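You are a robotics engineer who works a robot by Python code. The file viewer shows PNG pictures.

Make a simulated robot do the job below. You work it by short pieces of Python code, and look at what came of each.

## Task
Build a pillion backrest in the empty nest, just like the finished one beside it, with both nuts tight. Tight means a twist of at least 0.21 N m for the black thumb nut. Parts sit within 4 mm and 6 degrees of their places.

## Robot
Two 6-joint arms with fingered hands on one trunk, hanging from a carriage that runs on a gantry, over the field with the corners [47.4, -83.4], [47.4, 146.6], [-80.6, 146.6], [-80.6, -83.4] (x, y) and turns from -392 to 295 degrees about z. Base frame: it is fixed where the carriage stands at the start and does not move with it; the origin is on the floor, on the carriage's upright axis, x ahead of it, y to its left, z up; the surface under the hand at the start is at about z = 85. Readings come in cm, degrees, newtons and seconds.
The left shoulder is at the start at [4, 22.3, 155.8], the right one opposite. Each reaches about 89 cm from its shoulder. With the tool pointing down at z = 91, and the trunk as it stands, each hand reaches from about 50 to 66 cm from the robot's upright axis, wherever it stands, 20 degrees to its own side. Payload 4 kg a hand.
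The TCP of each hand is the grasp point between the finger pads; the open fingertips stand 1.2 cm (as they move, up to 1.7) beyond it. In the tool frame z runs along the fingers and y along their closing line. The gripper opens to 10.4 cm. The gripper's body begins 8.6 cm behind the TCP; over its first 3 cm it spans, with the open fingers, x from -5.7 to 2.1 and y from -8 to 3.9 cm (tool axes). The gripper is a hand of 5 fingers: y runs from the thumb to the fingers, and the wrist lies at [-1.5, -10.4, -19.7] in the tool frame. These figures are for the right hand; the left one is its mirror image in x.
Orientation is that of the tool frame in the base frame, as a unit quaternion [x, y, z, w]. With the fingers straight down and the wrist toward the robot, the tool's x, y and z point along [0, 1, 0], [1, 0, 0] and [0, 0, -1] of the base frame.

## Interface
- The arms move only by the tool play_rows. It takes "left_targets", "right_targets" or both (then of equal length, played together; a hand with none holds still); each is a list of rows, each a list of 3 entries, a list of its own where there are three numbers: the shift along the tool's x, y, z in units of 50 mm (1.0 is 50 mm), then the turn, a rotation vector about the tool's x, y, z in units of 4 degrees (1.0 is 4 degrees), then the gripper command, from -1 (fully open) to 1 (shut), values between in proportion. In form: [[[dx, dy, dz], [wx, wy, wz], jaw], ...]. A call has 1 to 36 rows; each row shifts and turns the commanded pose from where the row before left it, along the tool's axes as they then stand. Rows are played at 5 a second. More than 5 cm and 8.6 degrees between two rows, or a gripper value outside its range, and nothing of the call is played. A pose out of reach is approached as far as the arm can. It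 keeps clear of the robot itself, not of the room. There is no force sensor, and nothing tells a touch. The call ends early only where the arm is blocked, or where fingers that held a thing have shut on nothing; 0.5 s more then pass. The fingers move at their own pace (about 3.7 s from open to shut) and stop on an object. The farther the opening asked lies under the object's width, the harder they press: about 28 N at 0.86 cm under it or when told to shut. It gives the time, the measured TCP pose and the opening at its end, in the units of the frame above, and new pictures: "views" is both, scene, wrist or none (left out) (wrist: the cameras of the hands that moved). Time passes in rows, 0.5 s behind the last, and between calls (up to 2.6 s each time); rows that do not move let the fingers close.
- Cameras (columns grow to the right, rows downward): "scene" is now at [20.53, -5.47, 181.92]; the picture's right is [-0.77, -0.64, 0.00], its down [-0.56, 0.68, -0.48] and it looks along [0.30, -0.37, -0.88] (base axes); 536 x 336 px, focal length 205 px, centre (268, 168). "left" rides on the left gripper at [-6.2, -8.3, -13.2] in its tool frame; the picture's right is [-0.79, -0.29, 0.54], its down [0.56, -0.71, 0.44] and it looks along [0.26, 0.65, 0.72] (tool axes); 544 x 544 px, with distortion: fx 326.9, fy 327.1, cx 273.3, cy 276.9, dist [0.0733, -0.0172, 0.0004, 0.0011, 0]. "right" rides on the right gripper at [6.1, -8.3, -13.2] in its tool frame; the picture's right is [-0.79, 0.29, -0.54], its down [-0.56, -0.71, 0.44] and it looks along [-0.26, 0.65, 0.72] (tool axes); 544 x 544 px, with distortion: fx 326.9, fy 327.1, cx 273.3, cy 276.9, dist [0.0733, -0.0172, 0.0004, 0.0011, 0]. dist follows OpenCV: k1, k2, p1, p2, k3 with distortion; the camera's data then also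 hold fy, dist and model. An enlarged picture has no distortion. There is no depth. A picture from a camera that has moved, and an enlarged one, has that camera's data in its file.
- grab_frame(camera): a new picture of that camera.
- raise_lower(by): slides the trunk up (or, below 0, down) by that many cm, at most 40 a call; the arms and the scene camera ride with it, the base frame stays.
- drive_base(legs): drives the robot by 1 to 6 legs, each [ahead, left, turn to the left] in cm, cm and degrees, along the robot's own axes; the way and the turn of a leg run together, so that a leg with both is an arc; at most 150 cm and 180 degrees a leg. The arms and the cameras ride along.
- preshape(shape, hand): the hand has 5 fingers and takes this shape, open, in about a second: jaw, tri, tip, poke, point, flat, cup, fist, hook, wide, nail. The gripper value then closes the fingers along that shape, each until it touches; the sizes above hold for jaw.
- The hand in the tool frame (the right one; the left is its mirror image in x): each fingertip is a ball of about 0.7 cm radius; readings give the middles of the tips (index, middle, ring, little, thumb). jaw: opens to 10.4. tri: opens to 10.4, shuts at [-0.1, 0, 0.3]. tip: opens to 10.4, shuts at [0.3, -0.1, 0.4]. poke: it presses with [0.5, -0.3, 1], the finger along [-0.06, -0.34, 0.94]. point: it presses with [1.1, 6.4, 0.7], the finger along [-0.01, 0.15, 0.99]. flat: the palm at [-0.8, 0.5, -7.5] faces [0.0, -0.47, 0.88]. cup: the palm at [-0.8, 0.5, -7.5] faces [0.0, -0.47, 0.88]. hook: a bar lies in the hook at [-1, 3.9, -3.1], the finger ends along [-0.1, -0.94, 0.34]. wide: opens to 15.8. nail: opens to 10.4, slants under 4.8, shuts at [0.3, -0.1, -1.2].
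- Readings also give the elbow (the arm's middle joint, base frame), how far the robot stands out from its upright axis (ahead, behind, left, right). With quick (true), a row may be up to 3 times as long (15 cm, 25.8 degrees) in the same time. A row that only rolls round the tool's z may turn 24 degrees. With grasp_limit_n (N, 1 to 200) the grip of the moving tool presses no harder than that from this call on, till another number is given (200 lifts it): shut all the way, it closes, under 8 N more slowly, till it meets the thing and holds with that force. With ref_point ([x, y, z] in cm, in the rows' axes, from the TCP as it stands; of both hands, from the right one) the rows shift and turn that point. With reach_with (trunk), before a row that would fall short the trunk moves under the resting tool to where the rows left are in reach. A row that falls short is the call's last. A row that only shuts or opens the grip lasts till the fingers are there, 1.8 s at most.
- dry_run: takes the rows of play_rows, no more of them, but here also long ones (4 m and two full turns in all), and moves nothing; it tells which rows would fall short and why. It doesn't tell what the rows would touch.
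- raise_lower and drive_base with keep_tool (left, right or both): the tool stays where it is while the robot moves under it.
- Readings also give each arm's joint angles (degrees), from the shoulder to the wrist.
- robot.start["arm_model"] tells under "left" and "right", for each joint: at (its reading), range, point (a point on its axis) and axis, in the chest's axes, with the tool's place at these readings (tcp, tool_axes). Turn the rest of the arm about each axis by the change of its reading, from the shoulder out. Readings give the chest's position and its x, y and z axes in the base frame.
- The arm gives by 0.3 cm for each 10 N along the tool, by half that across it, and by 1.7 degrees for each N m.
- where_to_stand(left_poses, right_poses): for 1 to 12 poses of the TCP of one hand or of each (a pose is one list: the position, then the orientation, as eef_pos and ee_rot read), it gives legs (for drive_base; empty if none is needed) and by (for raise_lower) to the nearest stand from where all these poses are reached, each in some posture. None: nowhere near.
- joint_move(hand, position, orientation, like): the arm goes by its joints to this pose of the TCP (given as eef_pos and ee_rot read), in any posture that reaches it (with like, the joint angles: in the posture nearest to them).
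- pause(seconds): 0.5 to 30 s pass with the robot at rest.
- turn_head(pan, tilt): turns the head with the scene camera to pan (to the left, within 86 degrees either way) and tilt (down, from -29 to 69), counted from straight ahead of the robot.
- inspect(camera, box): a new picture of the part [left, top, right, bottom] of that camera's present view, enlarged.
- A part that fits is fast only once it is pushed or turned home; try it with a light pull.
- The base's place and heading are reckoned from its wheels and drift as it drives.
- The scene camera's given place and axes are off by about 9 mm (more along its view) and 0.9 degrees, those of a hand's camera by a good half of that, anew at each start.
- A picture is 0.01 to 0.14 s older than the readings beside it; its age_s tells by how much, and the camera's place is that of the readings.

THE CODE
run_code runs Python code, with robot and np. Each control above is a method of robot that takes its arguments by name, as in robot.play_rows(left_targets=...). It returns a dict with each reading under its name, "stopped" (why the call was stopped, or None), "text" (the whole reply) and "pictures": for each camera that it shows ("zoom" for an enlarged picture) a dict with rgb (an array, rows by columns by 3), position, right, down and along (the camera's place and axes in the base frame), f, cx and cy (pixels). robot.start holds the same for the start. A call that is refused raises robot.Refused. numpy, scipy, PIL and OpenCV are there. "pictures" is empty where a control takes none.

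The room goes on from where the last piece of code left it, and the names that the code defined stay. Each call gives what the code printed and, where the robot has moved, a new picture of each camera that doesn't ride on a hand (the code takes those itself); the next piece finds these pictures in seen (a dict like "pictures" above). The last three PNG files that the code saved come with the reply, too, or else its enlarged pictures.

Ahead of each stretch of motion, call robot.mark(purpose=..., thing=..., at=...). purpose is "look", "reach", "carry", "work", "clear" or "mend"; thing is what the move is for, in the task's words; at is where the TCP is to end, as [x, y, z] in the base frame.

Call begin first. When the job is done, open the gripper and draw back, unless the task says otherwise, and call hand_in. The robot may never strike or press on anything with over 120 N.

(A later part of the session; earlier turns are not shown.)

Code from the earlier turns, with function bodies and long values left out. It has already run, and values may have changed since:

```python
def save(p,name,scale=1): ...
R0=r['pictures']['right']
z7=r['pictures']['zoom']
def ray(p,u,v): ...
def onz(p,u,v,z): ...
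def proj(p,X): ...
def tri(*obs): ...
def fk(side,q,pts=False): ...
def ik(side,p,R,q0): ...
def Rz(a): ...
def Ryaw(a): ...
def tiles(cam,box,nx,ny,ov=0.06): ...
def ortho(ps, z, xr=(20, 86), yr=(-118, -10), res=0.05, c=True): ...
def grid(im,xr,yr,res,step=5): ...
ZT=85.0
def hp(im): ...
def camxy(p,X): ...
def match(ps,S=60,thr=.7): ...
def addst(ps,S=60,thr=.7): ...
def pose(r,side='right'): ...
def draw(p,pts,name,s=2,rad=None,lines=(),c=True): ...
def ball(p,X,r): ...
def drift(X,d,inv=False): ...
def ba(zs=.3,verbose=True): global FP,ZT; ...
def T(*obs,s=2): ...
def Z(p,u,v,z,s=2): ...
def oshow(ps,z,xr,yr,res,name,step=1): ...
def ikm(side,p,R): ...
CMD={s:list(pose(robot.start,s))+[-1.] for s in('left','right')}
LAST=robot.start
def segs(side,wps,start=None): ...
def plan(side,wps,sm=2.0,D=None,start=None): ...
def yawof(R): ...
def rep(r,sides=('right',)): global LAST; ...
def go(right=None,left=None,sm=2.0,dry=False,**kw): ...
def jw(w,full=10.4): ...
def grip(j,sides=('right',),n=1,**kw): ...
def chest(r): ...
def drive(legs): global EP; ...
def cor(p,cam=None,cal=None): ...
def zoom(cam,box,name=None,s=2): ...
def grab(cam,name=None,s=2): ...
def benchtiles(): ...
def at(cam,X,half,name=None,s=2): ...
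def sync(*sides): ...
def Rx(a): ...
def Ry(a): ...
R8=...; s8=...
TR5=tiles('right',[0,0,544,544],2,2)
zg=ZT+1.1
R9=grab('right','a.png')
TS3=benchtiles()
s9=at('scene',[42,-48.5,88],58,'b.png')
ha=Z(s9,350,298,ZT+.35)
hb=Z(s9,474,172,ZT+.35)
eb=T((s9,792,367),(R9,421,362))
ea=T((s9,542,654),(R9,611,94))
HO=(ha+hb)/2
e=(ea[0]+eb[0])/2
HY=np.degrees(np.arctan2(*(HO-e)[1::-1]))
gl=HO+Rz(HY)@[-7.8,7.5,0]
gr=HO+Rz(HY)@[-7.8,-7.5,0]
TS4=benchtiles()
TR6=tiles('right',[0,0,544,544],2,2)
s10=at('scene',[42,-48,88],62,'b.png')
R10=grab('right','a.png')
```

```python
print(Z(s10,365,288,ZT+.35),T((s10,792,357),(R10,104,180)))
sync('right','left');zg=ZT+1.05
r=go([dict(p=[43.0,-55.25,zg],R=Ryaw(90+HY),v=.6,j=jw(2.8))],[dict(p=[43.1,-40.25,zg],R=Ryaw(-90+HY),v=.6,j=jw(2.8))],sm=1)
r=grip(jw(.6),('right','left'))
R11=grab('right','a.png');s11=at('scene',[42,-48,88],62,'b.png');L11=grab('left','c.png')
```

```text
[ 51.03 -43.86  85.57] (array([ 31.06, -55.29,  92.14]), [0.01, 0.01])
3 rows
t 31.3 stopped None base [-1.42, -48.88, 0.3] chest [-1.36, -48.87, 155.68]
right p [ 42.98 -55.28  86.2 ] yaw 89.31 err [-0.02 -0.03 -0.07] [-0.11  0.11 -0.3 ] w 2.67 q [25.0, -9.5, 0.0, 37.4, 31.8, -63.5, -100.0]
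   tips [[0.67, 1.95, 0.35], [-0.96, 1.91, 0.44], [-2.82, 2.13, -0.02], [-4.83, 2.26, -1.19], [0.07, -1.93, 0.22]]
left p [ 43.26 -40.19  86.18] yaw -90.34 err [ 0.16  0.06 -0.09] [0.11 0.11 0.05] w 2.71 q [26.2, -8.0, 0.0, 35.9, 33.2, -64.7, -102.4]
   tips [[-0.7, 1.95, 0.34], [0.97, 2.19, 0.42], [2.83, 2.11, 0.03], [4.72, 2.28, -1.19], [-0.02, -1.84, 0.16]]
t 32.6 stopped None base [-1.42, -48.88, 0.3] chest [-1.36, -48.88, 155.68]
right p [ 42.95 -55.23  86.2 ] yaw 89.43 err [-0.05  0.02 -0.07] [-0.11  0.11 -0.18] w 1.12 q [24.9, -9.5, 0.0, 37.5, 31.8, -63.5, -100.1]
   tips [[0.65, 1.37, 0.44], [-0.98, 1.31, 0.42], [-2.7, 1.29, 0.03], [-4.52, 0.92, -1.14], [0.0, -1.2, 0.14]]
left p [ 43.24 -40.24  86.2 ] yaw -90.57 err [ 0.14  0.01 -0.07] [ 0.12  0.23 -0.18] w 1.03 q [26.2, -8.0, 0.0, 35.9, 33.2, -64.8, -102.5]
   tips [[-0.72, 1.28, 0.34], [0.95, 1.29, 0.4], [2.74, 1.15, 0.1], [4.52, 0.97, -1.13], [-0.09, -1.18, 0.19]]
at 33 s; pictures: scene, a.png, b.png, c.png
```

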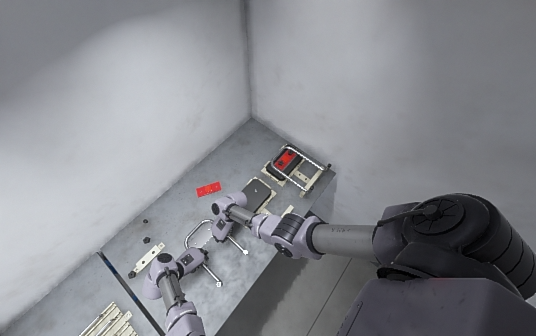

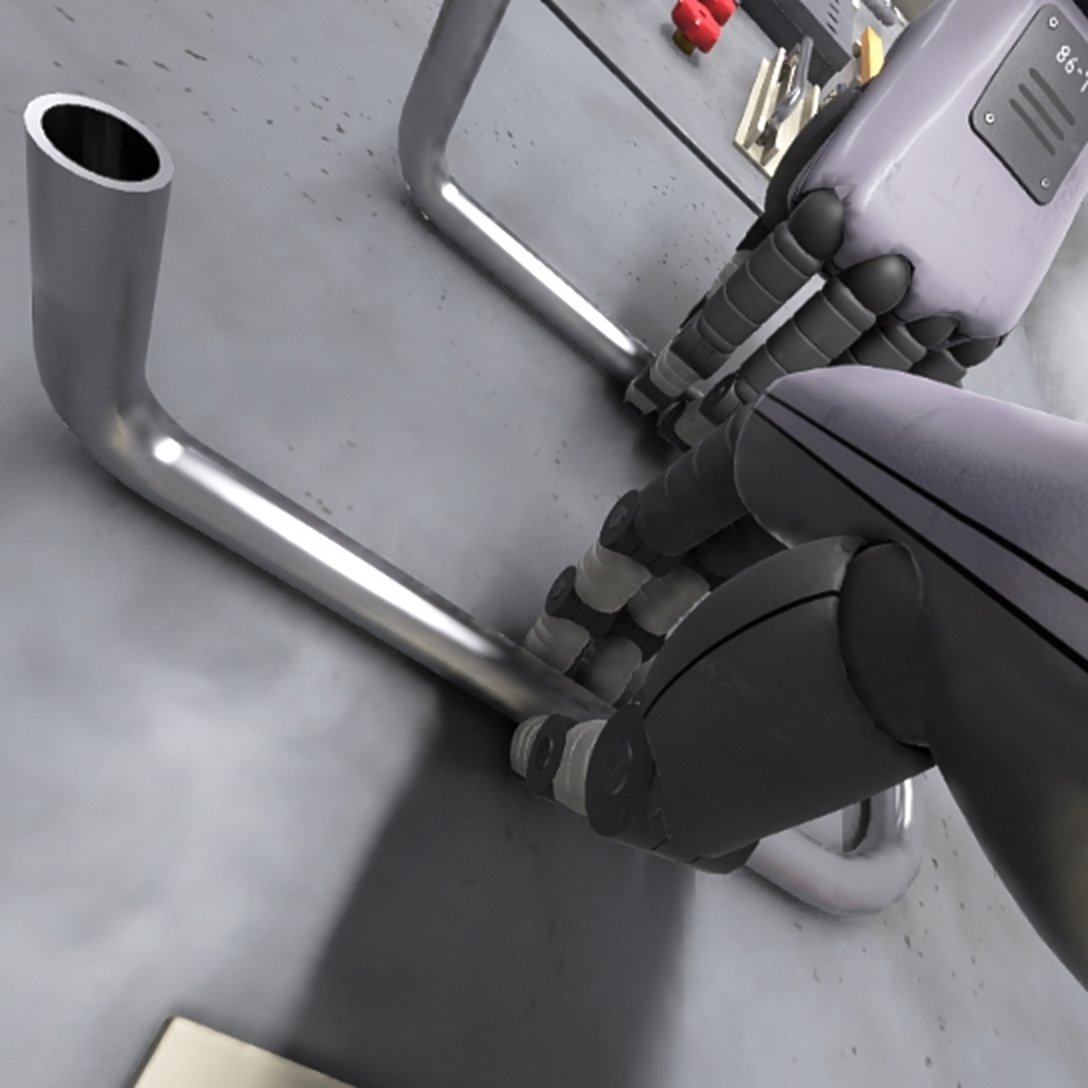

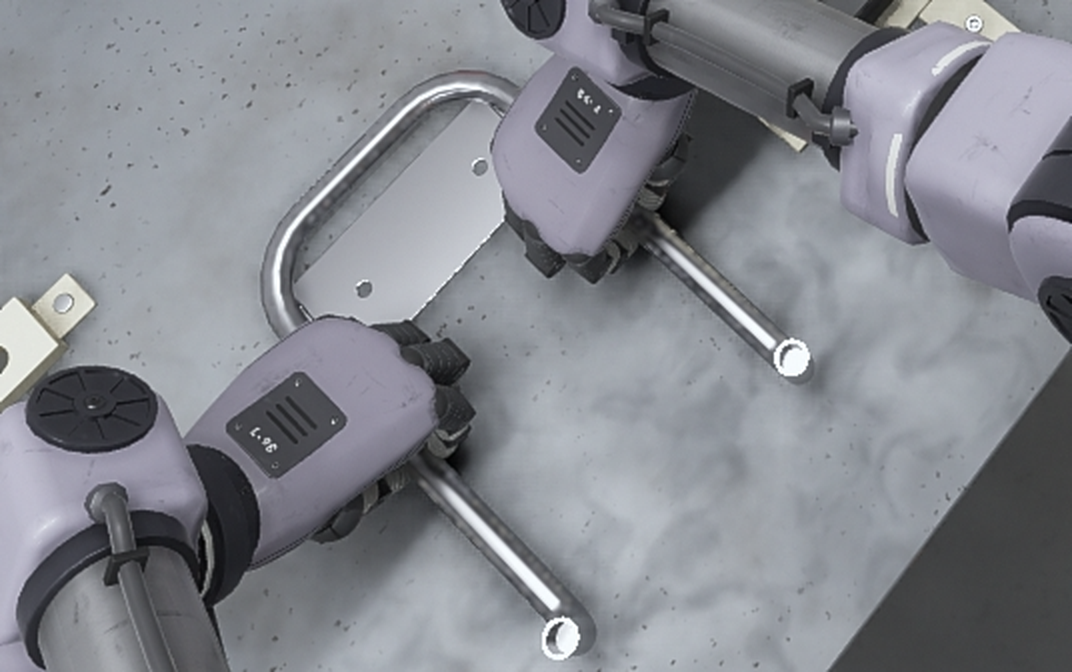

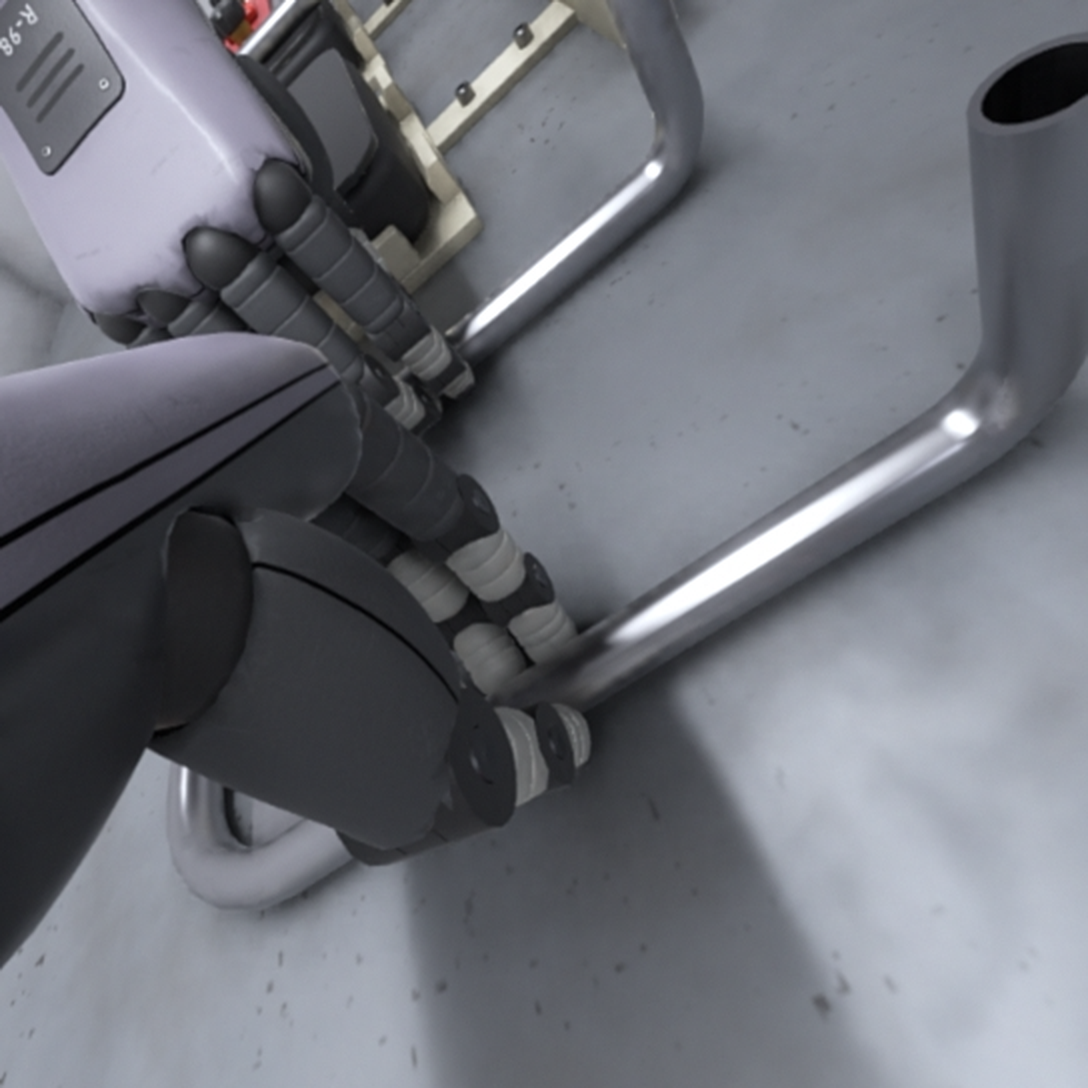

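```python
robot.mark(purpose='carry',thing='backrest hoop',at=[38.0,-81.9,90.8])
sync('right','left')
def both(d,v=1.,sm=2.,j=None,Rr=None,c=None,**kw):
    W={}
    for s in('right','left'):
        p,R,_=CMD[s];w=dict(p=p+d,v=v)
        if Rr is not None: w['p']=c+Rr@(p-c)+d;w['R']=Rr@R
        if j is not None:w['j']=j
        W[s]=[w]
    return go(W['right'],W['left'],sm=sm,**kw)
CMD['right'][2]=CMD['left'][2]=1
r=both(np.array([0,0,2.5]),v=.8,j=1)
R12=grab('right','a.png');s12=at('scene',[42,-48,90],62,'b.png');L12=grab('left','c.png')
```

```text
6 rows
t 34.5 stopped stopped in row 6 (right hand): the held thing left the tool; the commanded pose is now the measured one base [-1.42, -48.88, 0.3] chest [-1.37, -48.87, 155.68]
right p [ 42.97 -55.35  88.67] yaw 89.31 err [ 0.02 -0.12 -0.03] [ 0.    0.11 -0.11] w 0.0 q [20.0, -10.3, 0.0, 50.6, 28.8, -70.6, -95.5]
   tips [[0.64, 0.59, 0.41], [-0.99, 0.5, 0.39], [-2.65, 0.52, -0.02], [-4.36, 0.53, -1.27], [-0.02, -0.52, 0.32]]
left p [ 43.26 -40.27  88.9 ] yaw -90.34 err [ 0.02 -0.03  0.2 ] [-0.11 -0.11  0.23] w 0.0 q [20.9, -8.7, 0.0, 49.8, 30.3, -72.1, -97.5]
   tips [[-0.66, 0.55, 0.4], [0.99, 0.51, 0.39], [2.64, 0.44, -0.02], [4.35, 0.46, -1.14], [0.06, -0.39, 0.36]]
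at 35 s; pictures: scene, a.png, b.png, c.png
```

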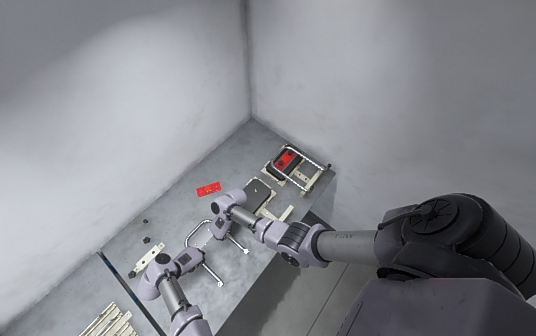

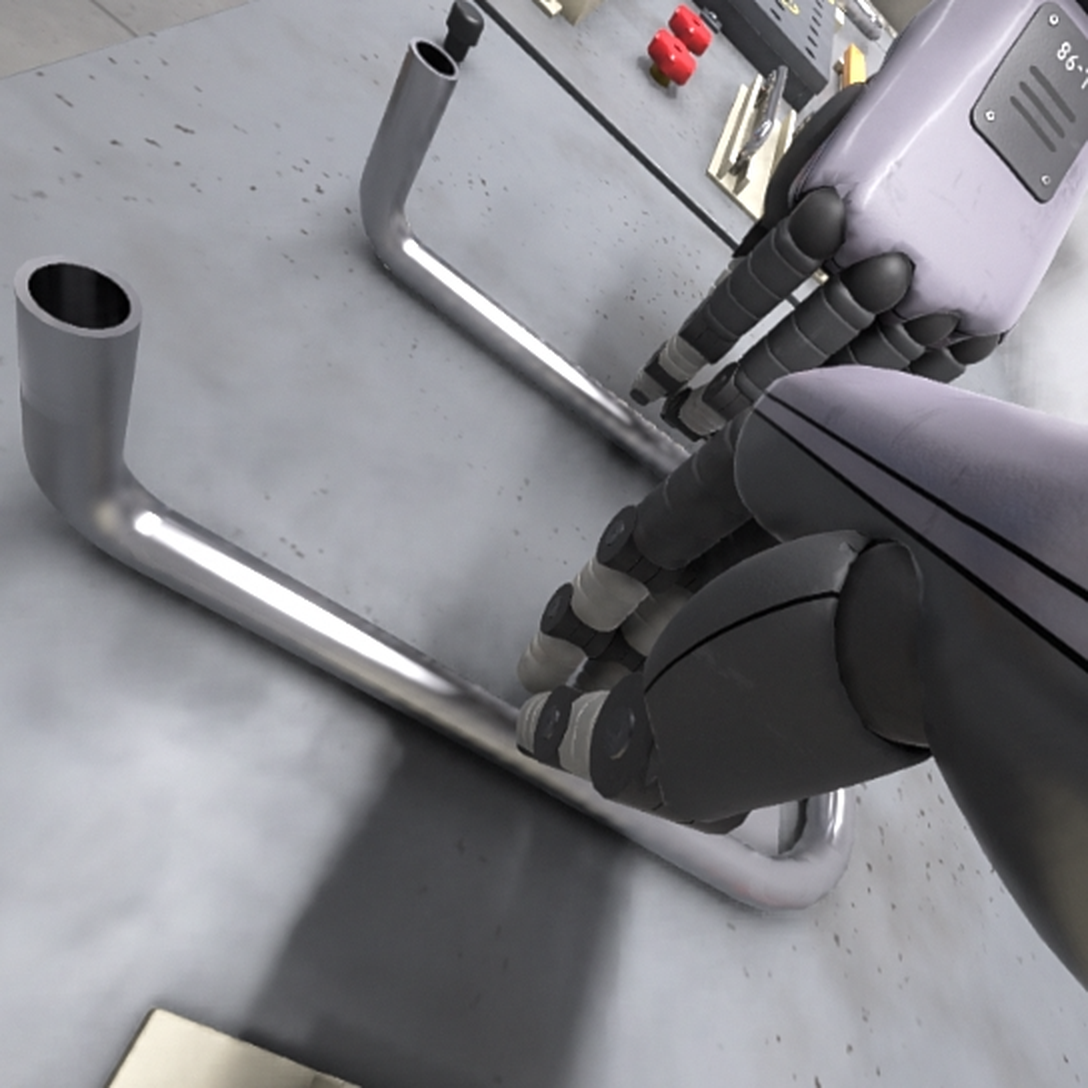

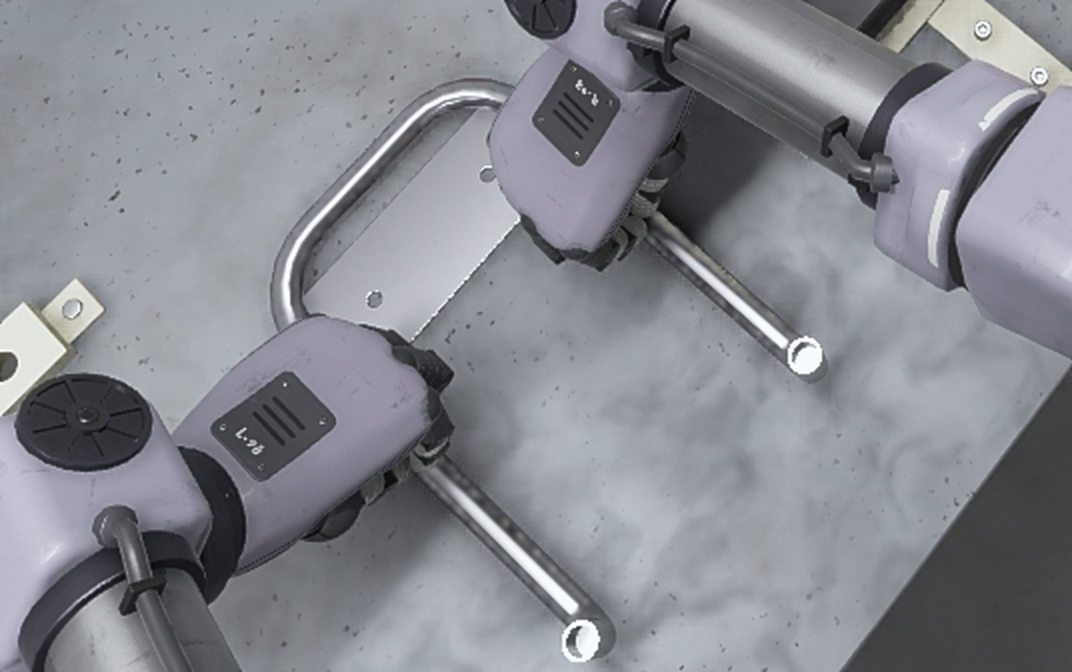

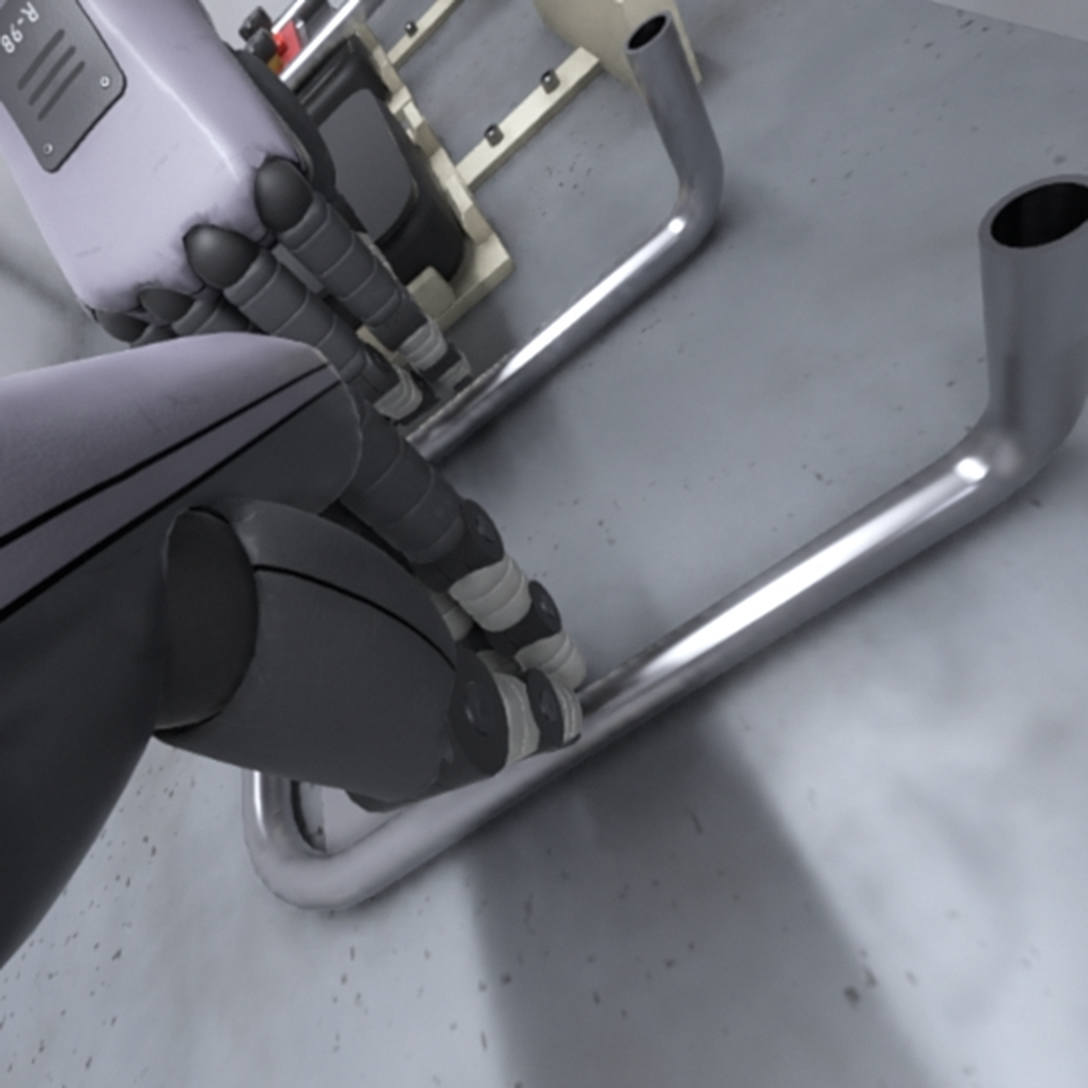

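```python
def tipsw(r,s='right'):
    P,Rm=pose(r,s);return np.array(r[s+'_fingertips'])@Rm.T+P
tr=tipsw(LAST);tl=tipsw(LAST,'left')
a=at('right',tr[[0,1,4]].mean(0),55);draw(a,tr,'c1.png',lines=[ball(a,t,.7) for t in tr[[0,1,4]]])
b=at('right',tl[0],45);draw(b,tl,'c2.png',lines=[ball(b,t,.7) for t in tl[[0,1,4]]])
P11=np.array([42.95,-55.23,86.2]);t11=np.array([[0.65,1.37,0.44],[-0.98,1.31,0.42],[0.0,-1.2,0.14]])@Ryaw(89.43).T+P11
draw(R11,t11,'c3.png',lines=[ball(R11,t,.7) for t in t11]+[ball(R11,np.array([x,-55.3,ZT+.8]),.8) for x in(36,39,41)])
```

```text
at 35 s; pictures: c1.png, c2.png, c3.png
```

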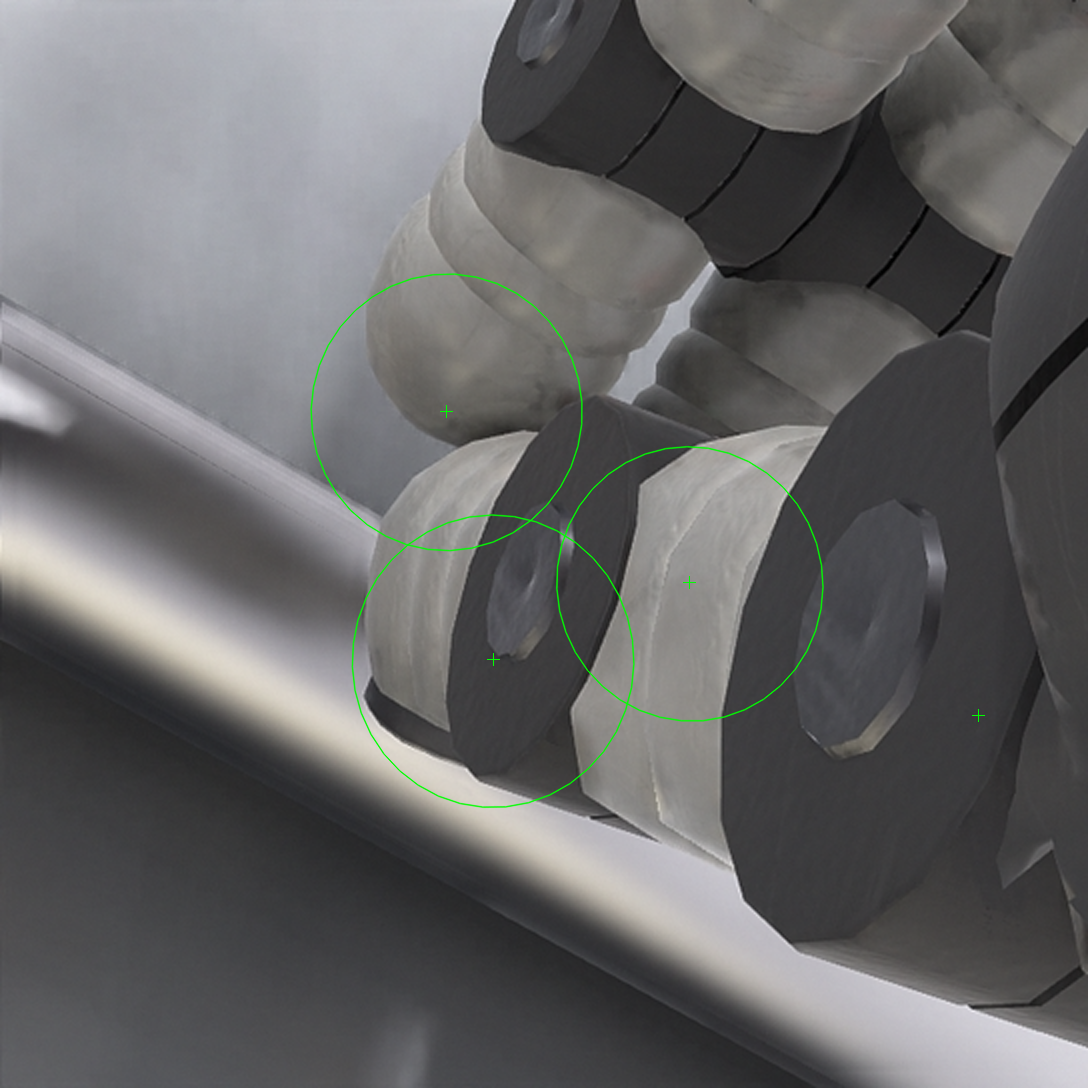

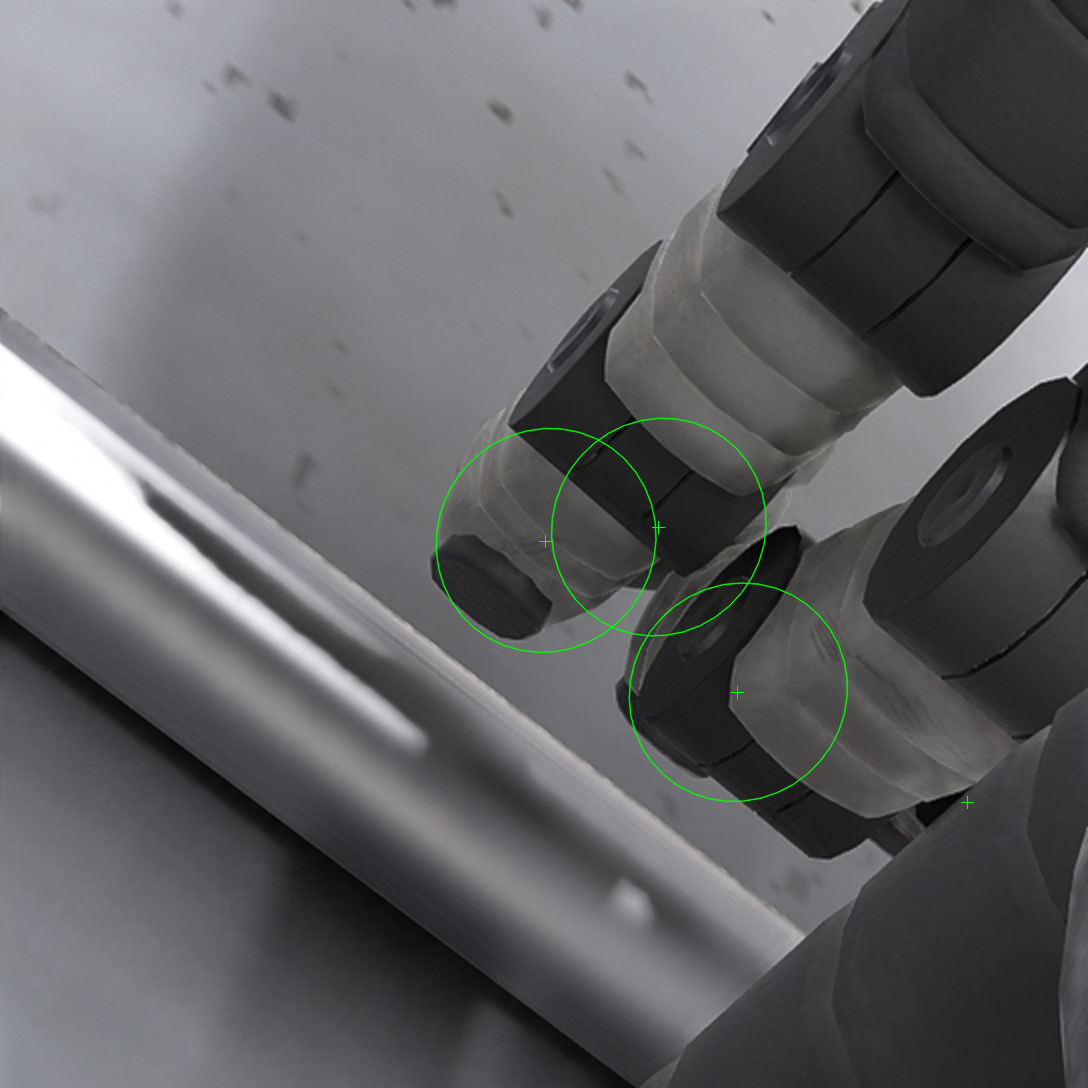

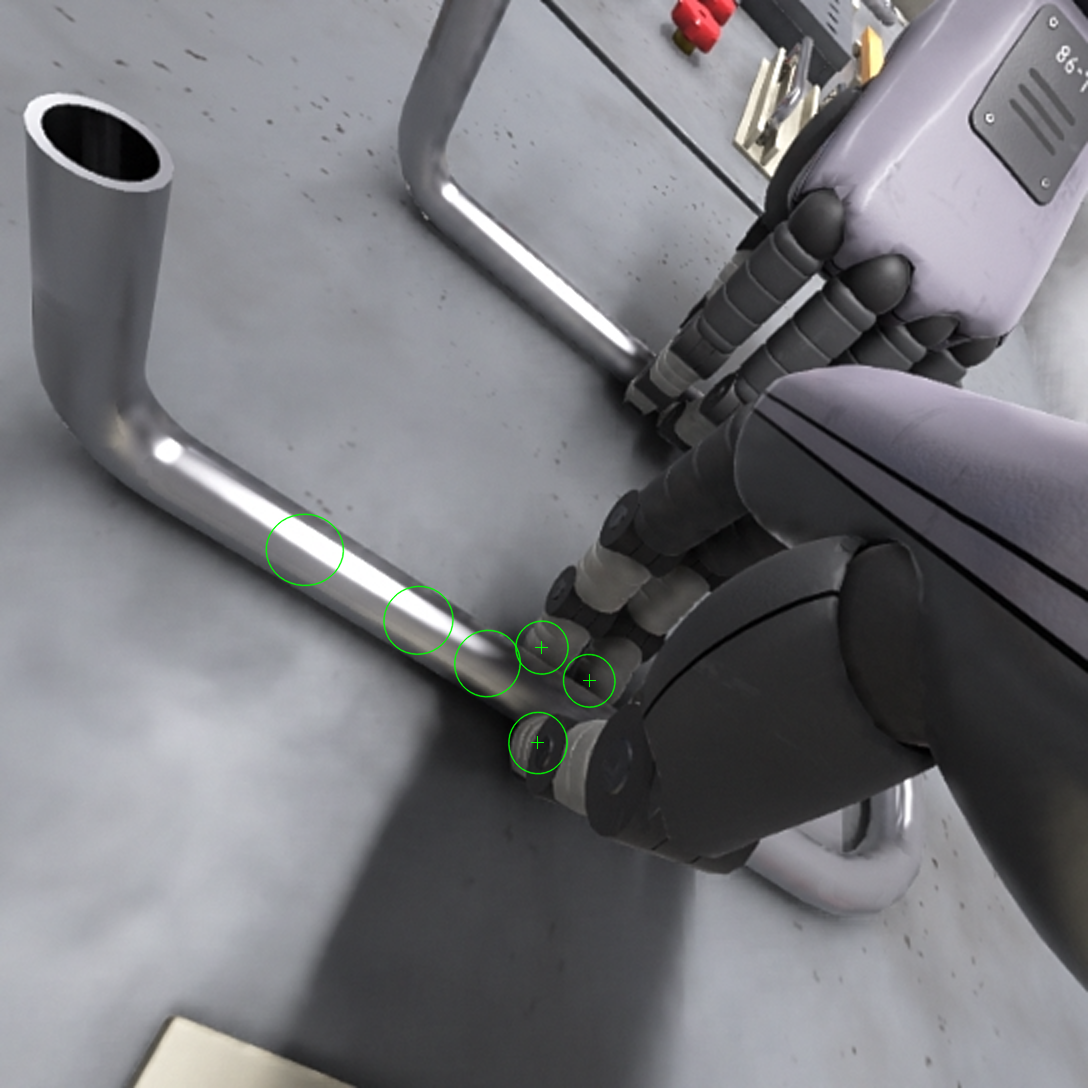

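```python
ha=Z(s12,374,298,ZT+.35);eb=T((s12,805,356),(R12,79,296));ea=T((s12,580,640),(R12,433,58));print(ha,ea,eb)
HY=np.degrees(np.arctan2(-(ea[0]-eb[0])[0],(ea[0]-eb[0])[1]));e=(ea[0]+eb[0])/2;HO=ha+Rz(HY)@[0,-4,0];print(HY)
HY=np.degrees(np.arctan2(*(HO-e)[1::-1]));HO[2]=0;print(HY,HO)
gl=HO+Rz(HY)@[-7.3,7.5,0];gr=HO+Rz(HY)@[-7.3,-7.5,0];print(gl,gr)
robot.mark(purpose='mend',thing='backrest hoop',at=[float(gr[0]),float(gr[1]),85.85])
sync('right','left')
RR=Rz(HY)@Rx(4)@Ryaw(90);RL=Rz(HY)@Rx(-4)@Ryaw(-90);print(RR@[0,-1,0],RL@[0,-1,0])
r=grip(jw(3.0),('right','left'))
r=go([dict(p=gr+[0,0,87.6],R=RR,v=1),dict(p=gr+[0,0,85.85],v=.5)],[dict(p=gl+[0,0,87.6],R=RL,v=1),dict(p=gl+[0,0,85.85],v=.5)])
tr=tipsw(LAST);tl=tipsw(LAST,'left');print(tr,tl)
a=at('right',tr[[0,1,4]].mean(0),70,'c1.png');b=at('right',tl[0],45,'c2.png');c=at('left',tr[0],45,'c3.png')
```

```text
[ 50.84 -43.73  85.57] (array([ 30.79, -40.72,  92.28]), [0.01, 0.01]) (array([ 31.14, -55.57,  92.33]), [0.07, 0.07])
1.3584084098111548
1.1818535769237442 [ 50.94 -47.73   0.  ]
[ 43.48 -40.38   0.  ] [ 43.79 -55.38   0.  ]
[ 0.02 -1.   -0.07] [-0.02  1.   -0.07]
t 35.8 stopped None base [-1.42, -48.88, 0.3] chest [-1.37, -48.87, 155.68]
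right p [ 42.97 -55.36  88.67] yaw 89.31 err [ 0.   -0.01  0.  ] [0. 0. 0.] w 3.1 q [20.0, -10.3, 0.0, 50.6, 28.8, -70.6, -95.5]
   tips [[0.62, 2.19, 0.4], [-0.97, 2.12, 0.43], [-2.8, 2.13, 0.0], [-4.84, 2.24, -1.18], [-0.02, -2.35, 0.31]]
left p [ 43.24 -40.28  88.87] yaw -90.34 err [-0.02 -0.01 -0.03] [ 0.    0.11 -0.  ] w 3.07 q [20.9, -8.7, 0.0, 49.8, 30.3, -72.0, -97.5]
   tips [[-0.76, 2.19, 0.51], [1.1, 2.12, 0.45], [2.75, 2.18, 0.02], [4.9, 2.27, -1.17], [0.03, -2.23, 0.36]]
7 rows
t 37.7 stopped None base [-1.43, -48.88, 0.3] chest [-1.34, -48.84, 155.66]
right p [ 44.05 -55.41  86.25] yaw 91.26 err [ 0.26 -0.03  0.4 ] [-0.45  0.18  0.09] w 3.16 q [35.4, -7.3, 0.0, 18.3, 41.3, -59.0, -110.3]
   tips [[0.62, 2.19, 0.4], [-0.97, 2.12, 0.43], [-2.8, 2.13, 0.0], [-4.84, 2.24, -1.18], [0.12, -2.09, 0.19]]
left p [ 43.74 -40.24  86.28] yaw -88.74 err [0.26 0.14 0.43] [1.25 0.17 0.07] w 3.12 q [28.7, -6.6, 0.0, 31.3, 38.7, -63.2, -104.8]
   tips [[-0.76, 2.19, 0.51], [1.1, 2.12, 0.45], [2.75, 2.18, 0.02], [4.9, 2.27, -1.17], [-0.28, -2.19, 0.27]]
[[ 43.38 -53.21  85.99]
 [ 44.97 -53.25  85.95]
 [ 46.8  -53.22  86.37]
 [ 48.85 -53.14  87.55]
 [ 43.97 -57.49  85.93]] [[ 43.03 -42.47  85.88]
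 [ 44.89 -42.35  85.93]
 [ 46.54 -42.36  86.36]
 [ 48.69 -42.34  87.55]
 [ 43.41 -38.07  85.91]]
at 38 s; pictures: scene, c1.png, c2.png, c3.png
```

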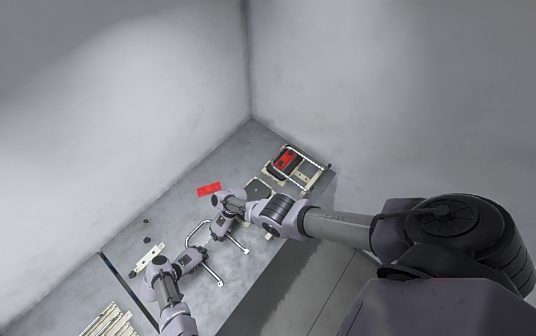

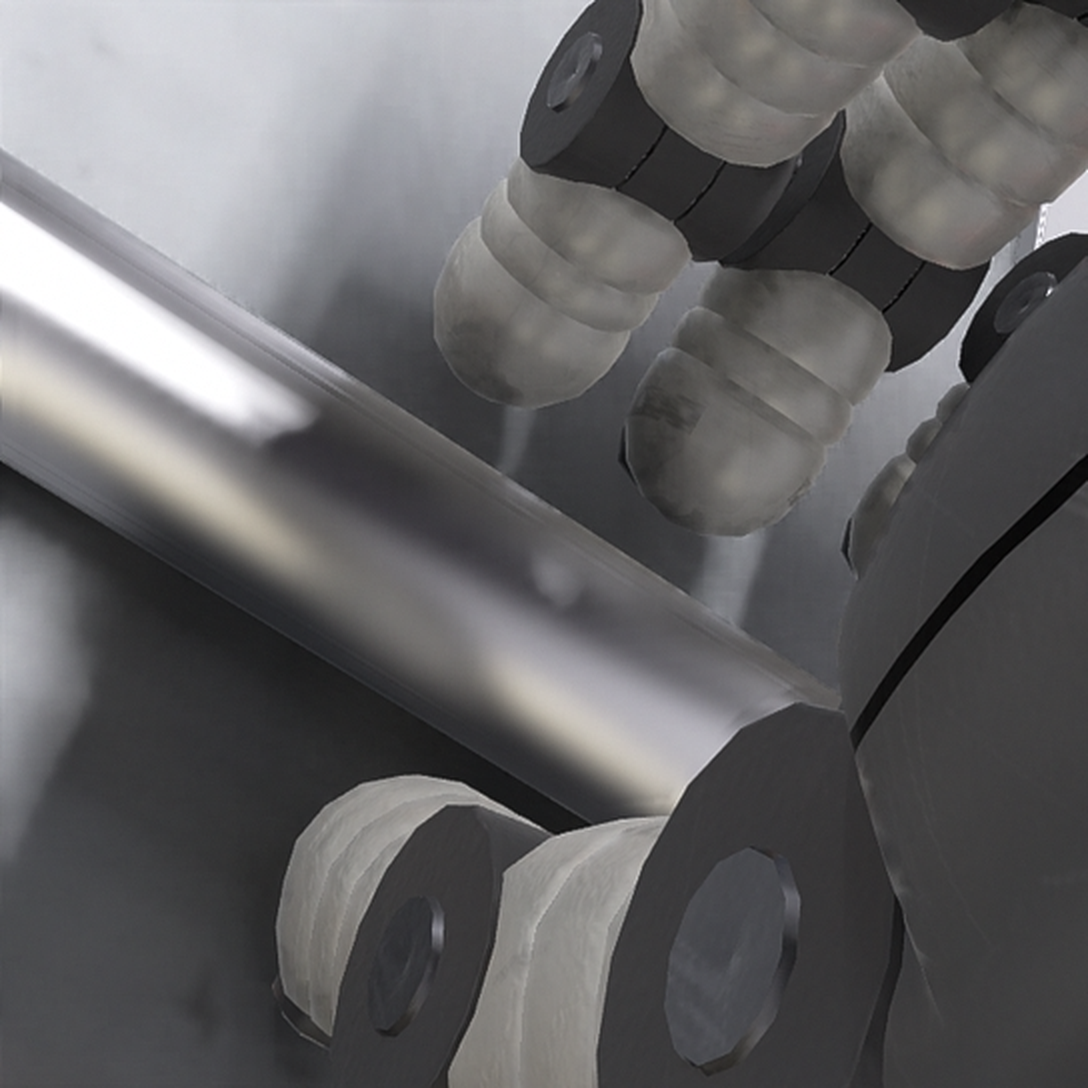

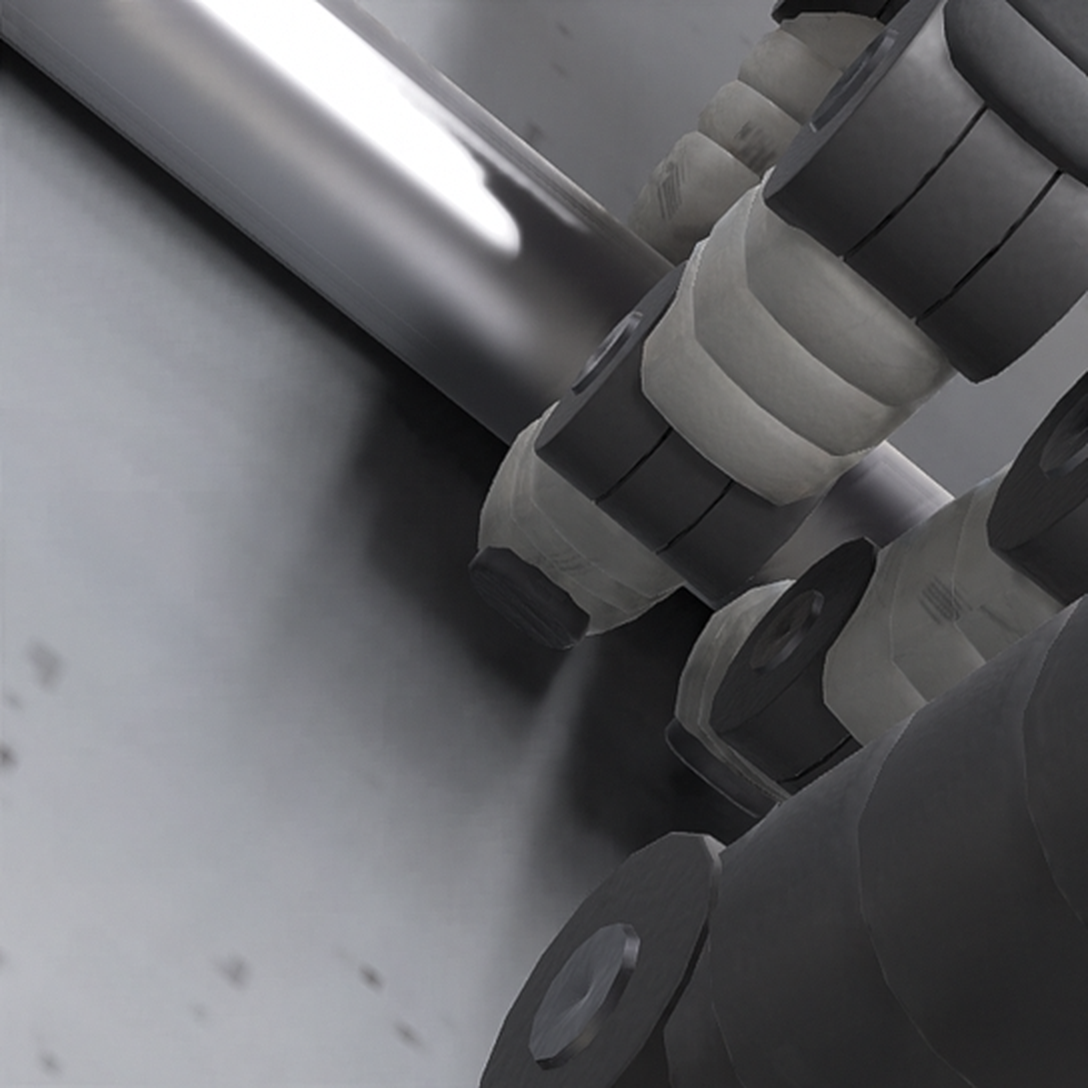

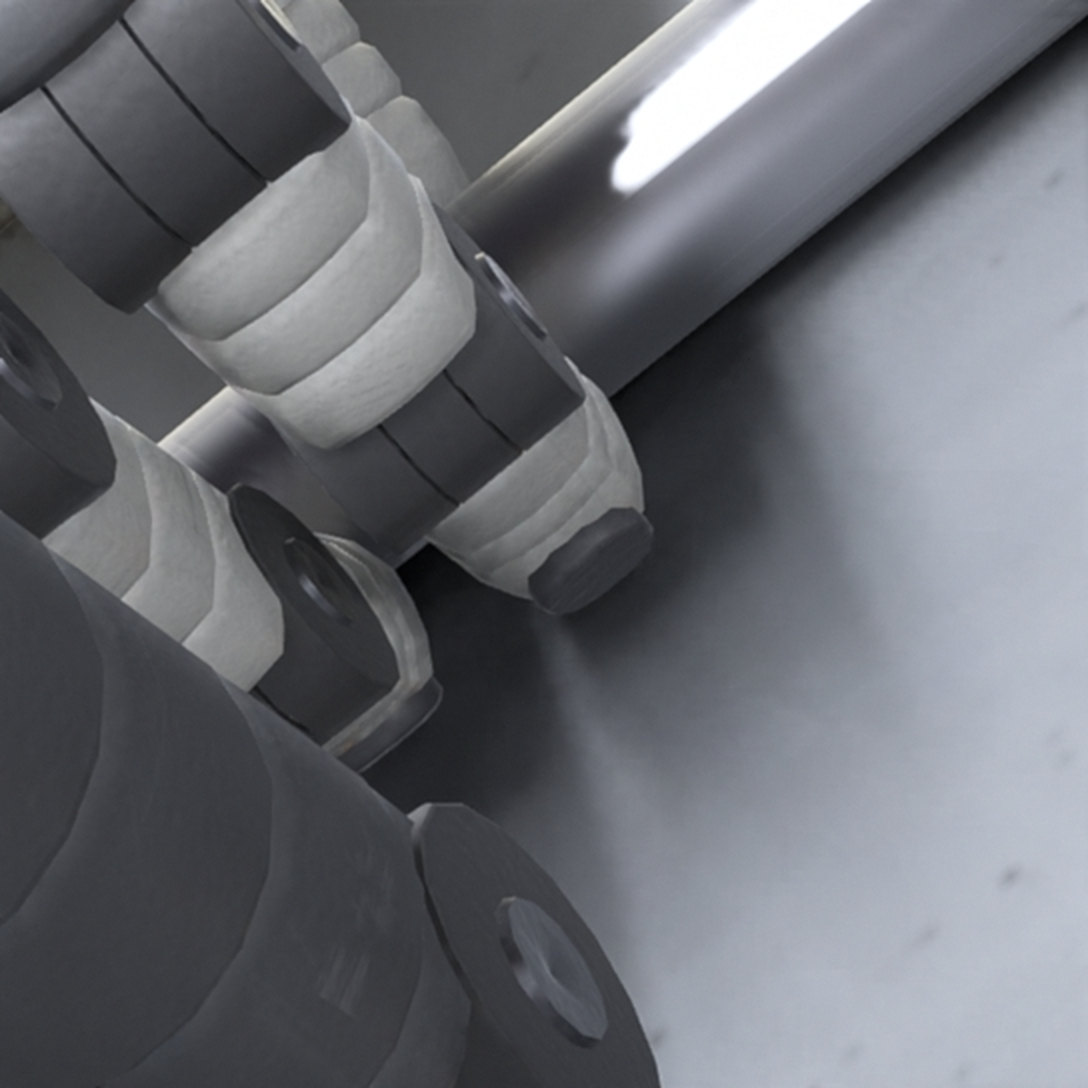

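```python
r=grip(1,('right','left'),grasp_limit_n=10)
tr=tipsw(LAST);tl=tipsw(LAST,'left');print(tr,tl)
a=at('right',tr[[0,1,4]].mean(0),70,'c1.png');b=at('right',tl[0],45,'c2.png');c=at('left',tr[0],45,'c3.png')
```

```text
t 40.4 stopped None base [-1.42, -48.88, 0.3] chest [-1.32, -48.88, 155.73]
right p [ 44.09 -55.65  86.29] yaw 91.27 err [ 0.3  -0.27  0.44] [-0.33 -0.16  0.07] w 1.28 q [35.3, -7.1, 0.0, 18.4, 41.7, -59.2, -110.7]
   tips [[0.68, 1.62, 0.41], [-1.04, 1.6, 0.39], [-2.72, 1.57, -0.07], [-4.58, 1.3, -1.18], [0.02, -1.02, 0.31]]
left p [ 43.9  -40.25  86.21] yaw -88.97 err [0.42 0.13 0.36] [ 1.02 -0.18 -0.14] w 1.15 q [28.8, -6.5, 0.0, 31.2, 39.1, -63.2, -105.4]
   tips [[-0.71, 1.6, 0.41], [0.96, 1.58, 0.39], [2.67, 1.62, 0.05], [4.58, 1.29, -1.2], [-0.06, -1.03, 0.24]]
[[ 43.37 -54.02  85.98]
 [ 45.09 -54.01  86.01]
 [ 46.77 -54.03  86.47]
 [ 48.64 -54.33  87.56]
 [ 44.09 -56.65  85.92]] [[ 43.22 -41.88  85.88]
 [ 44.89 -41.83  85.91]
 [ 46.6  -41.82  86.25]
 [ 48.5  -41.39  87.49]
 [ 43.82 -39.24  85.92]]
at 40 s; pictures: scene, c1.png, c2.png, c3.png
```

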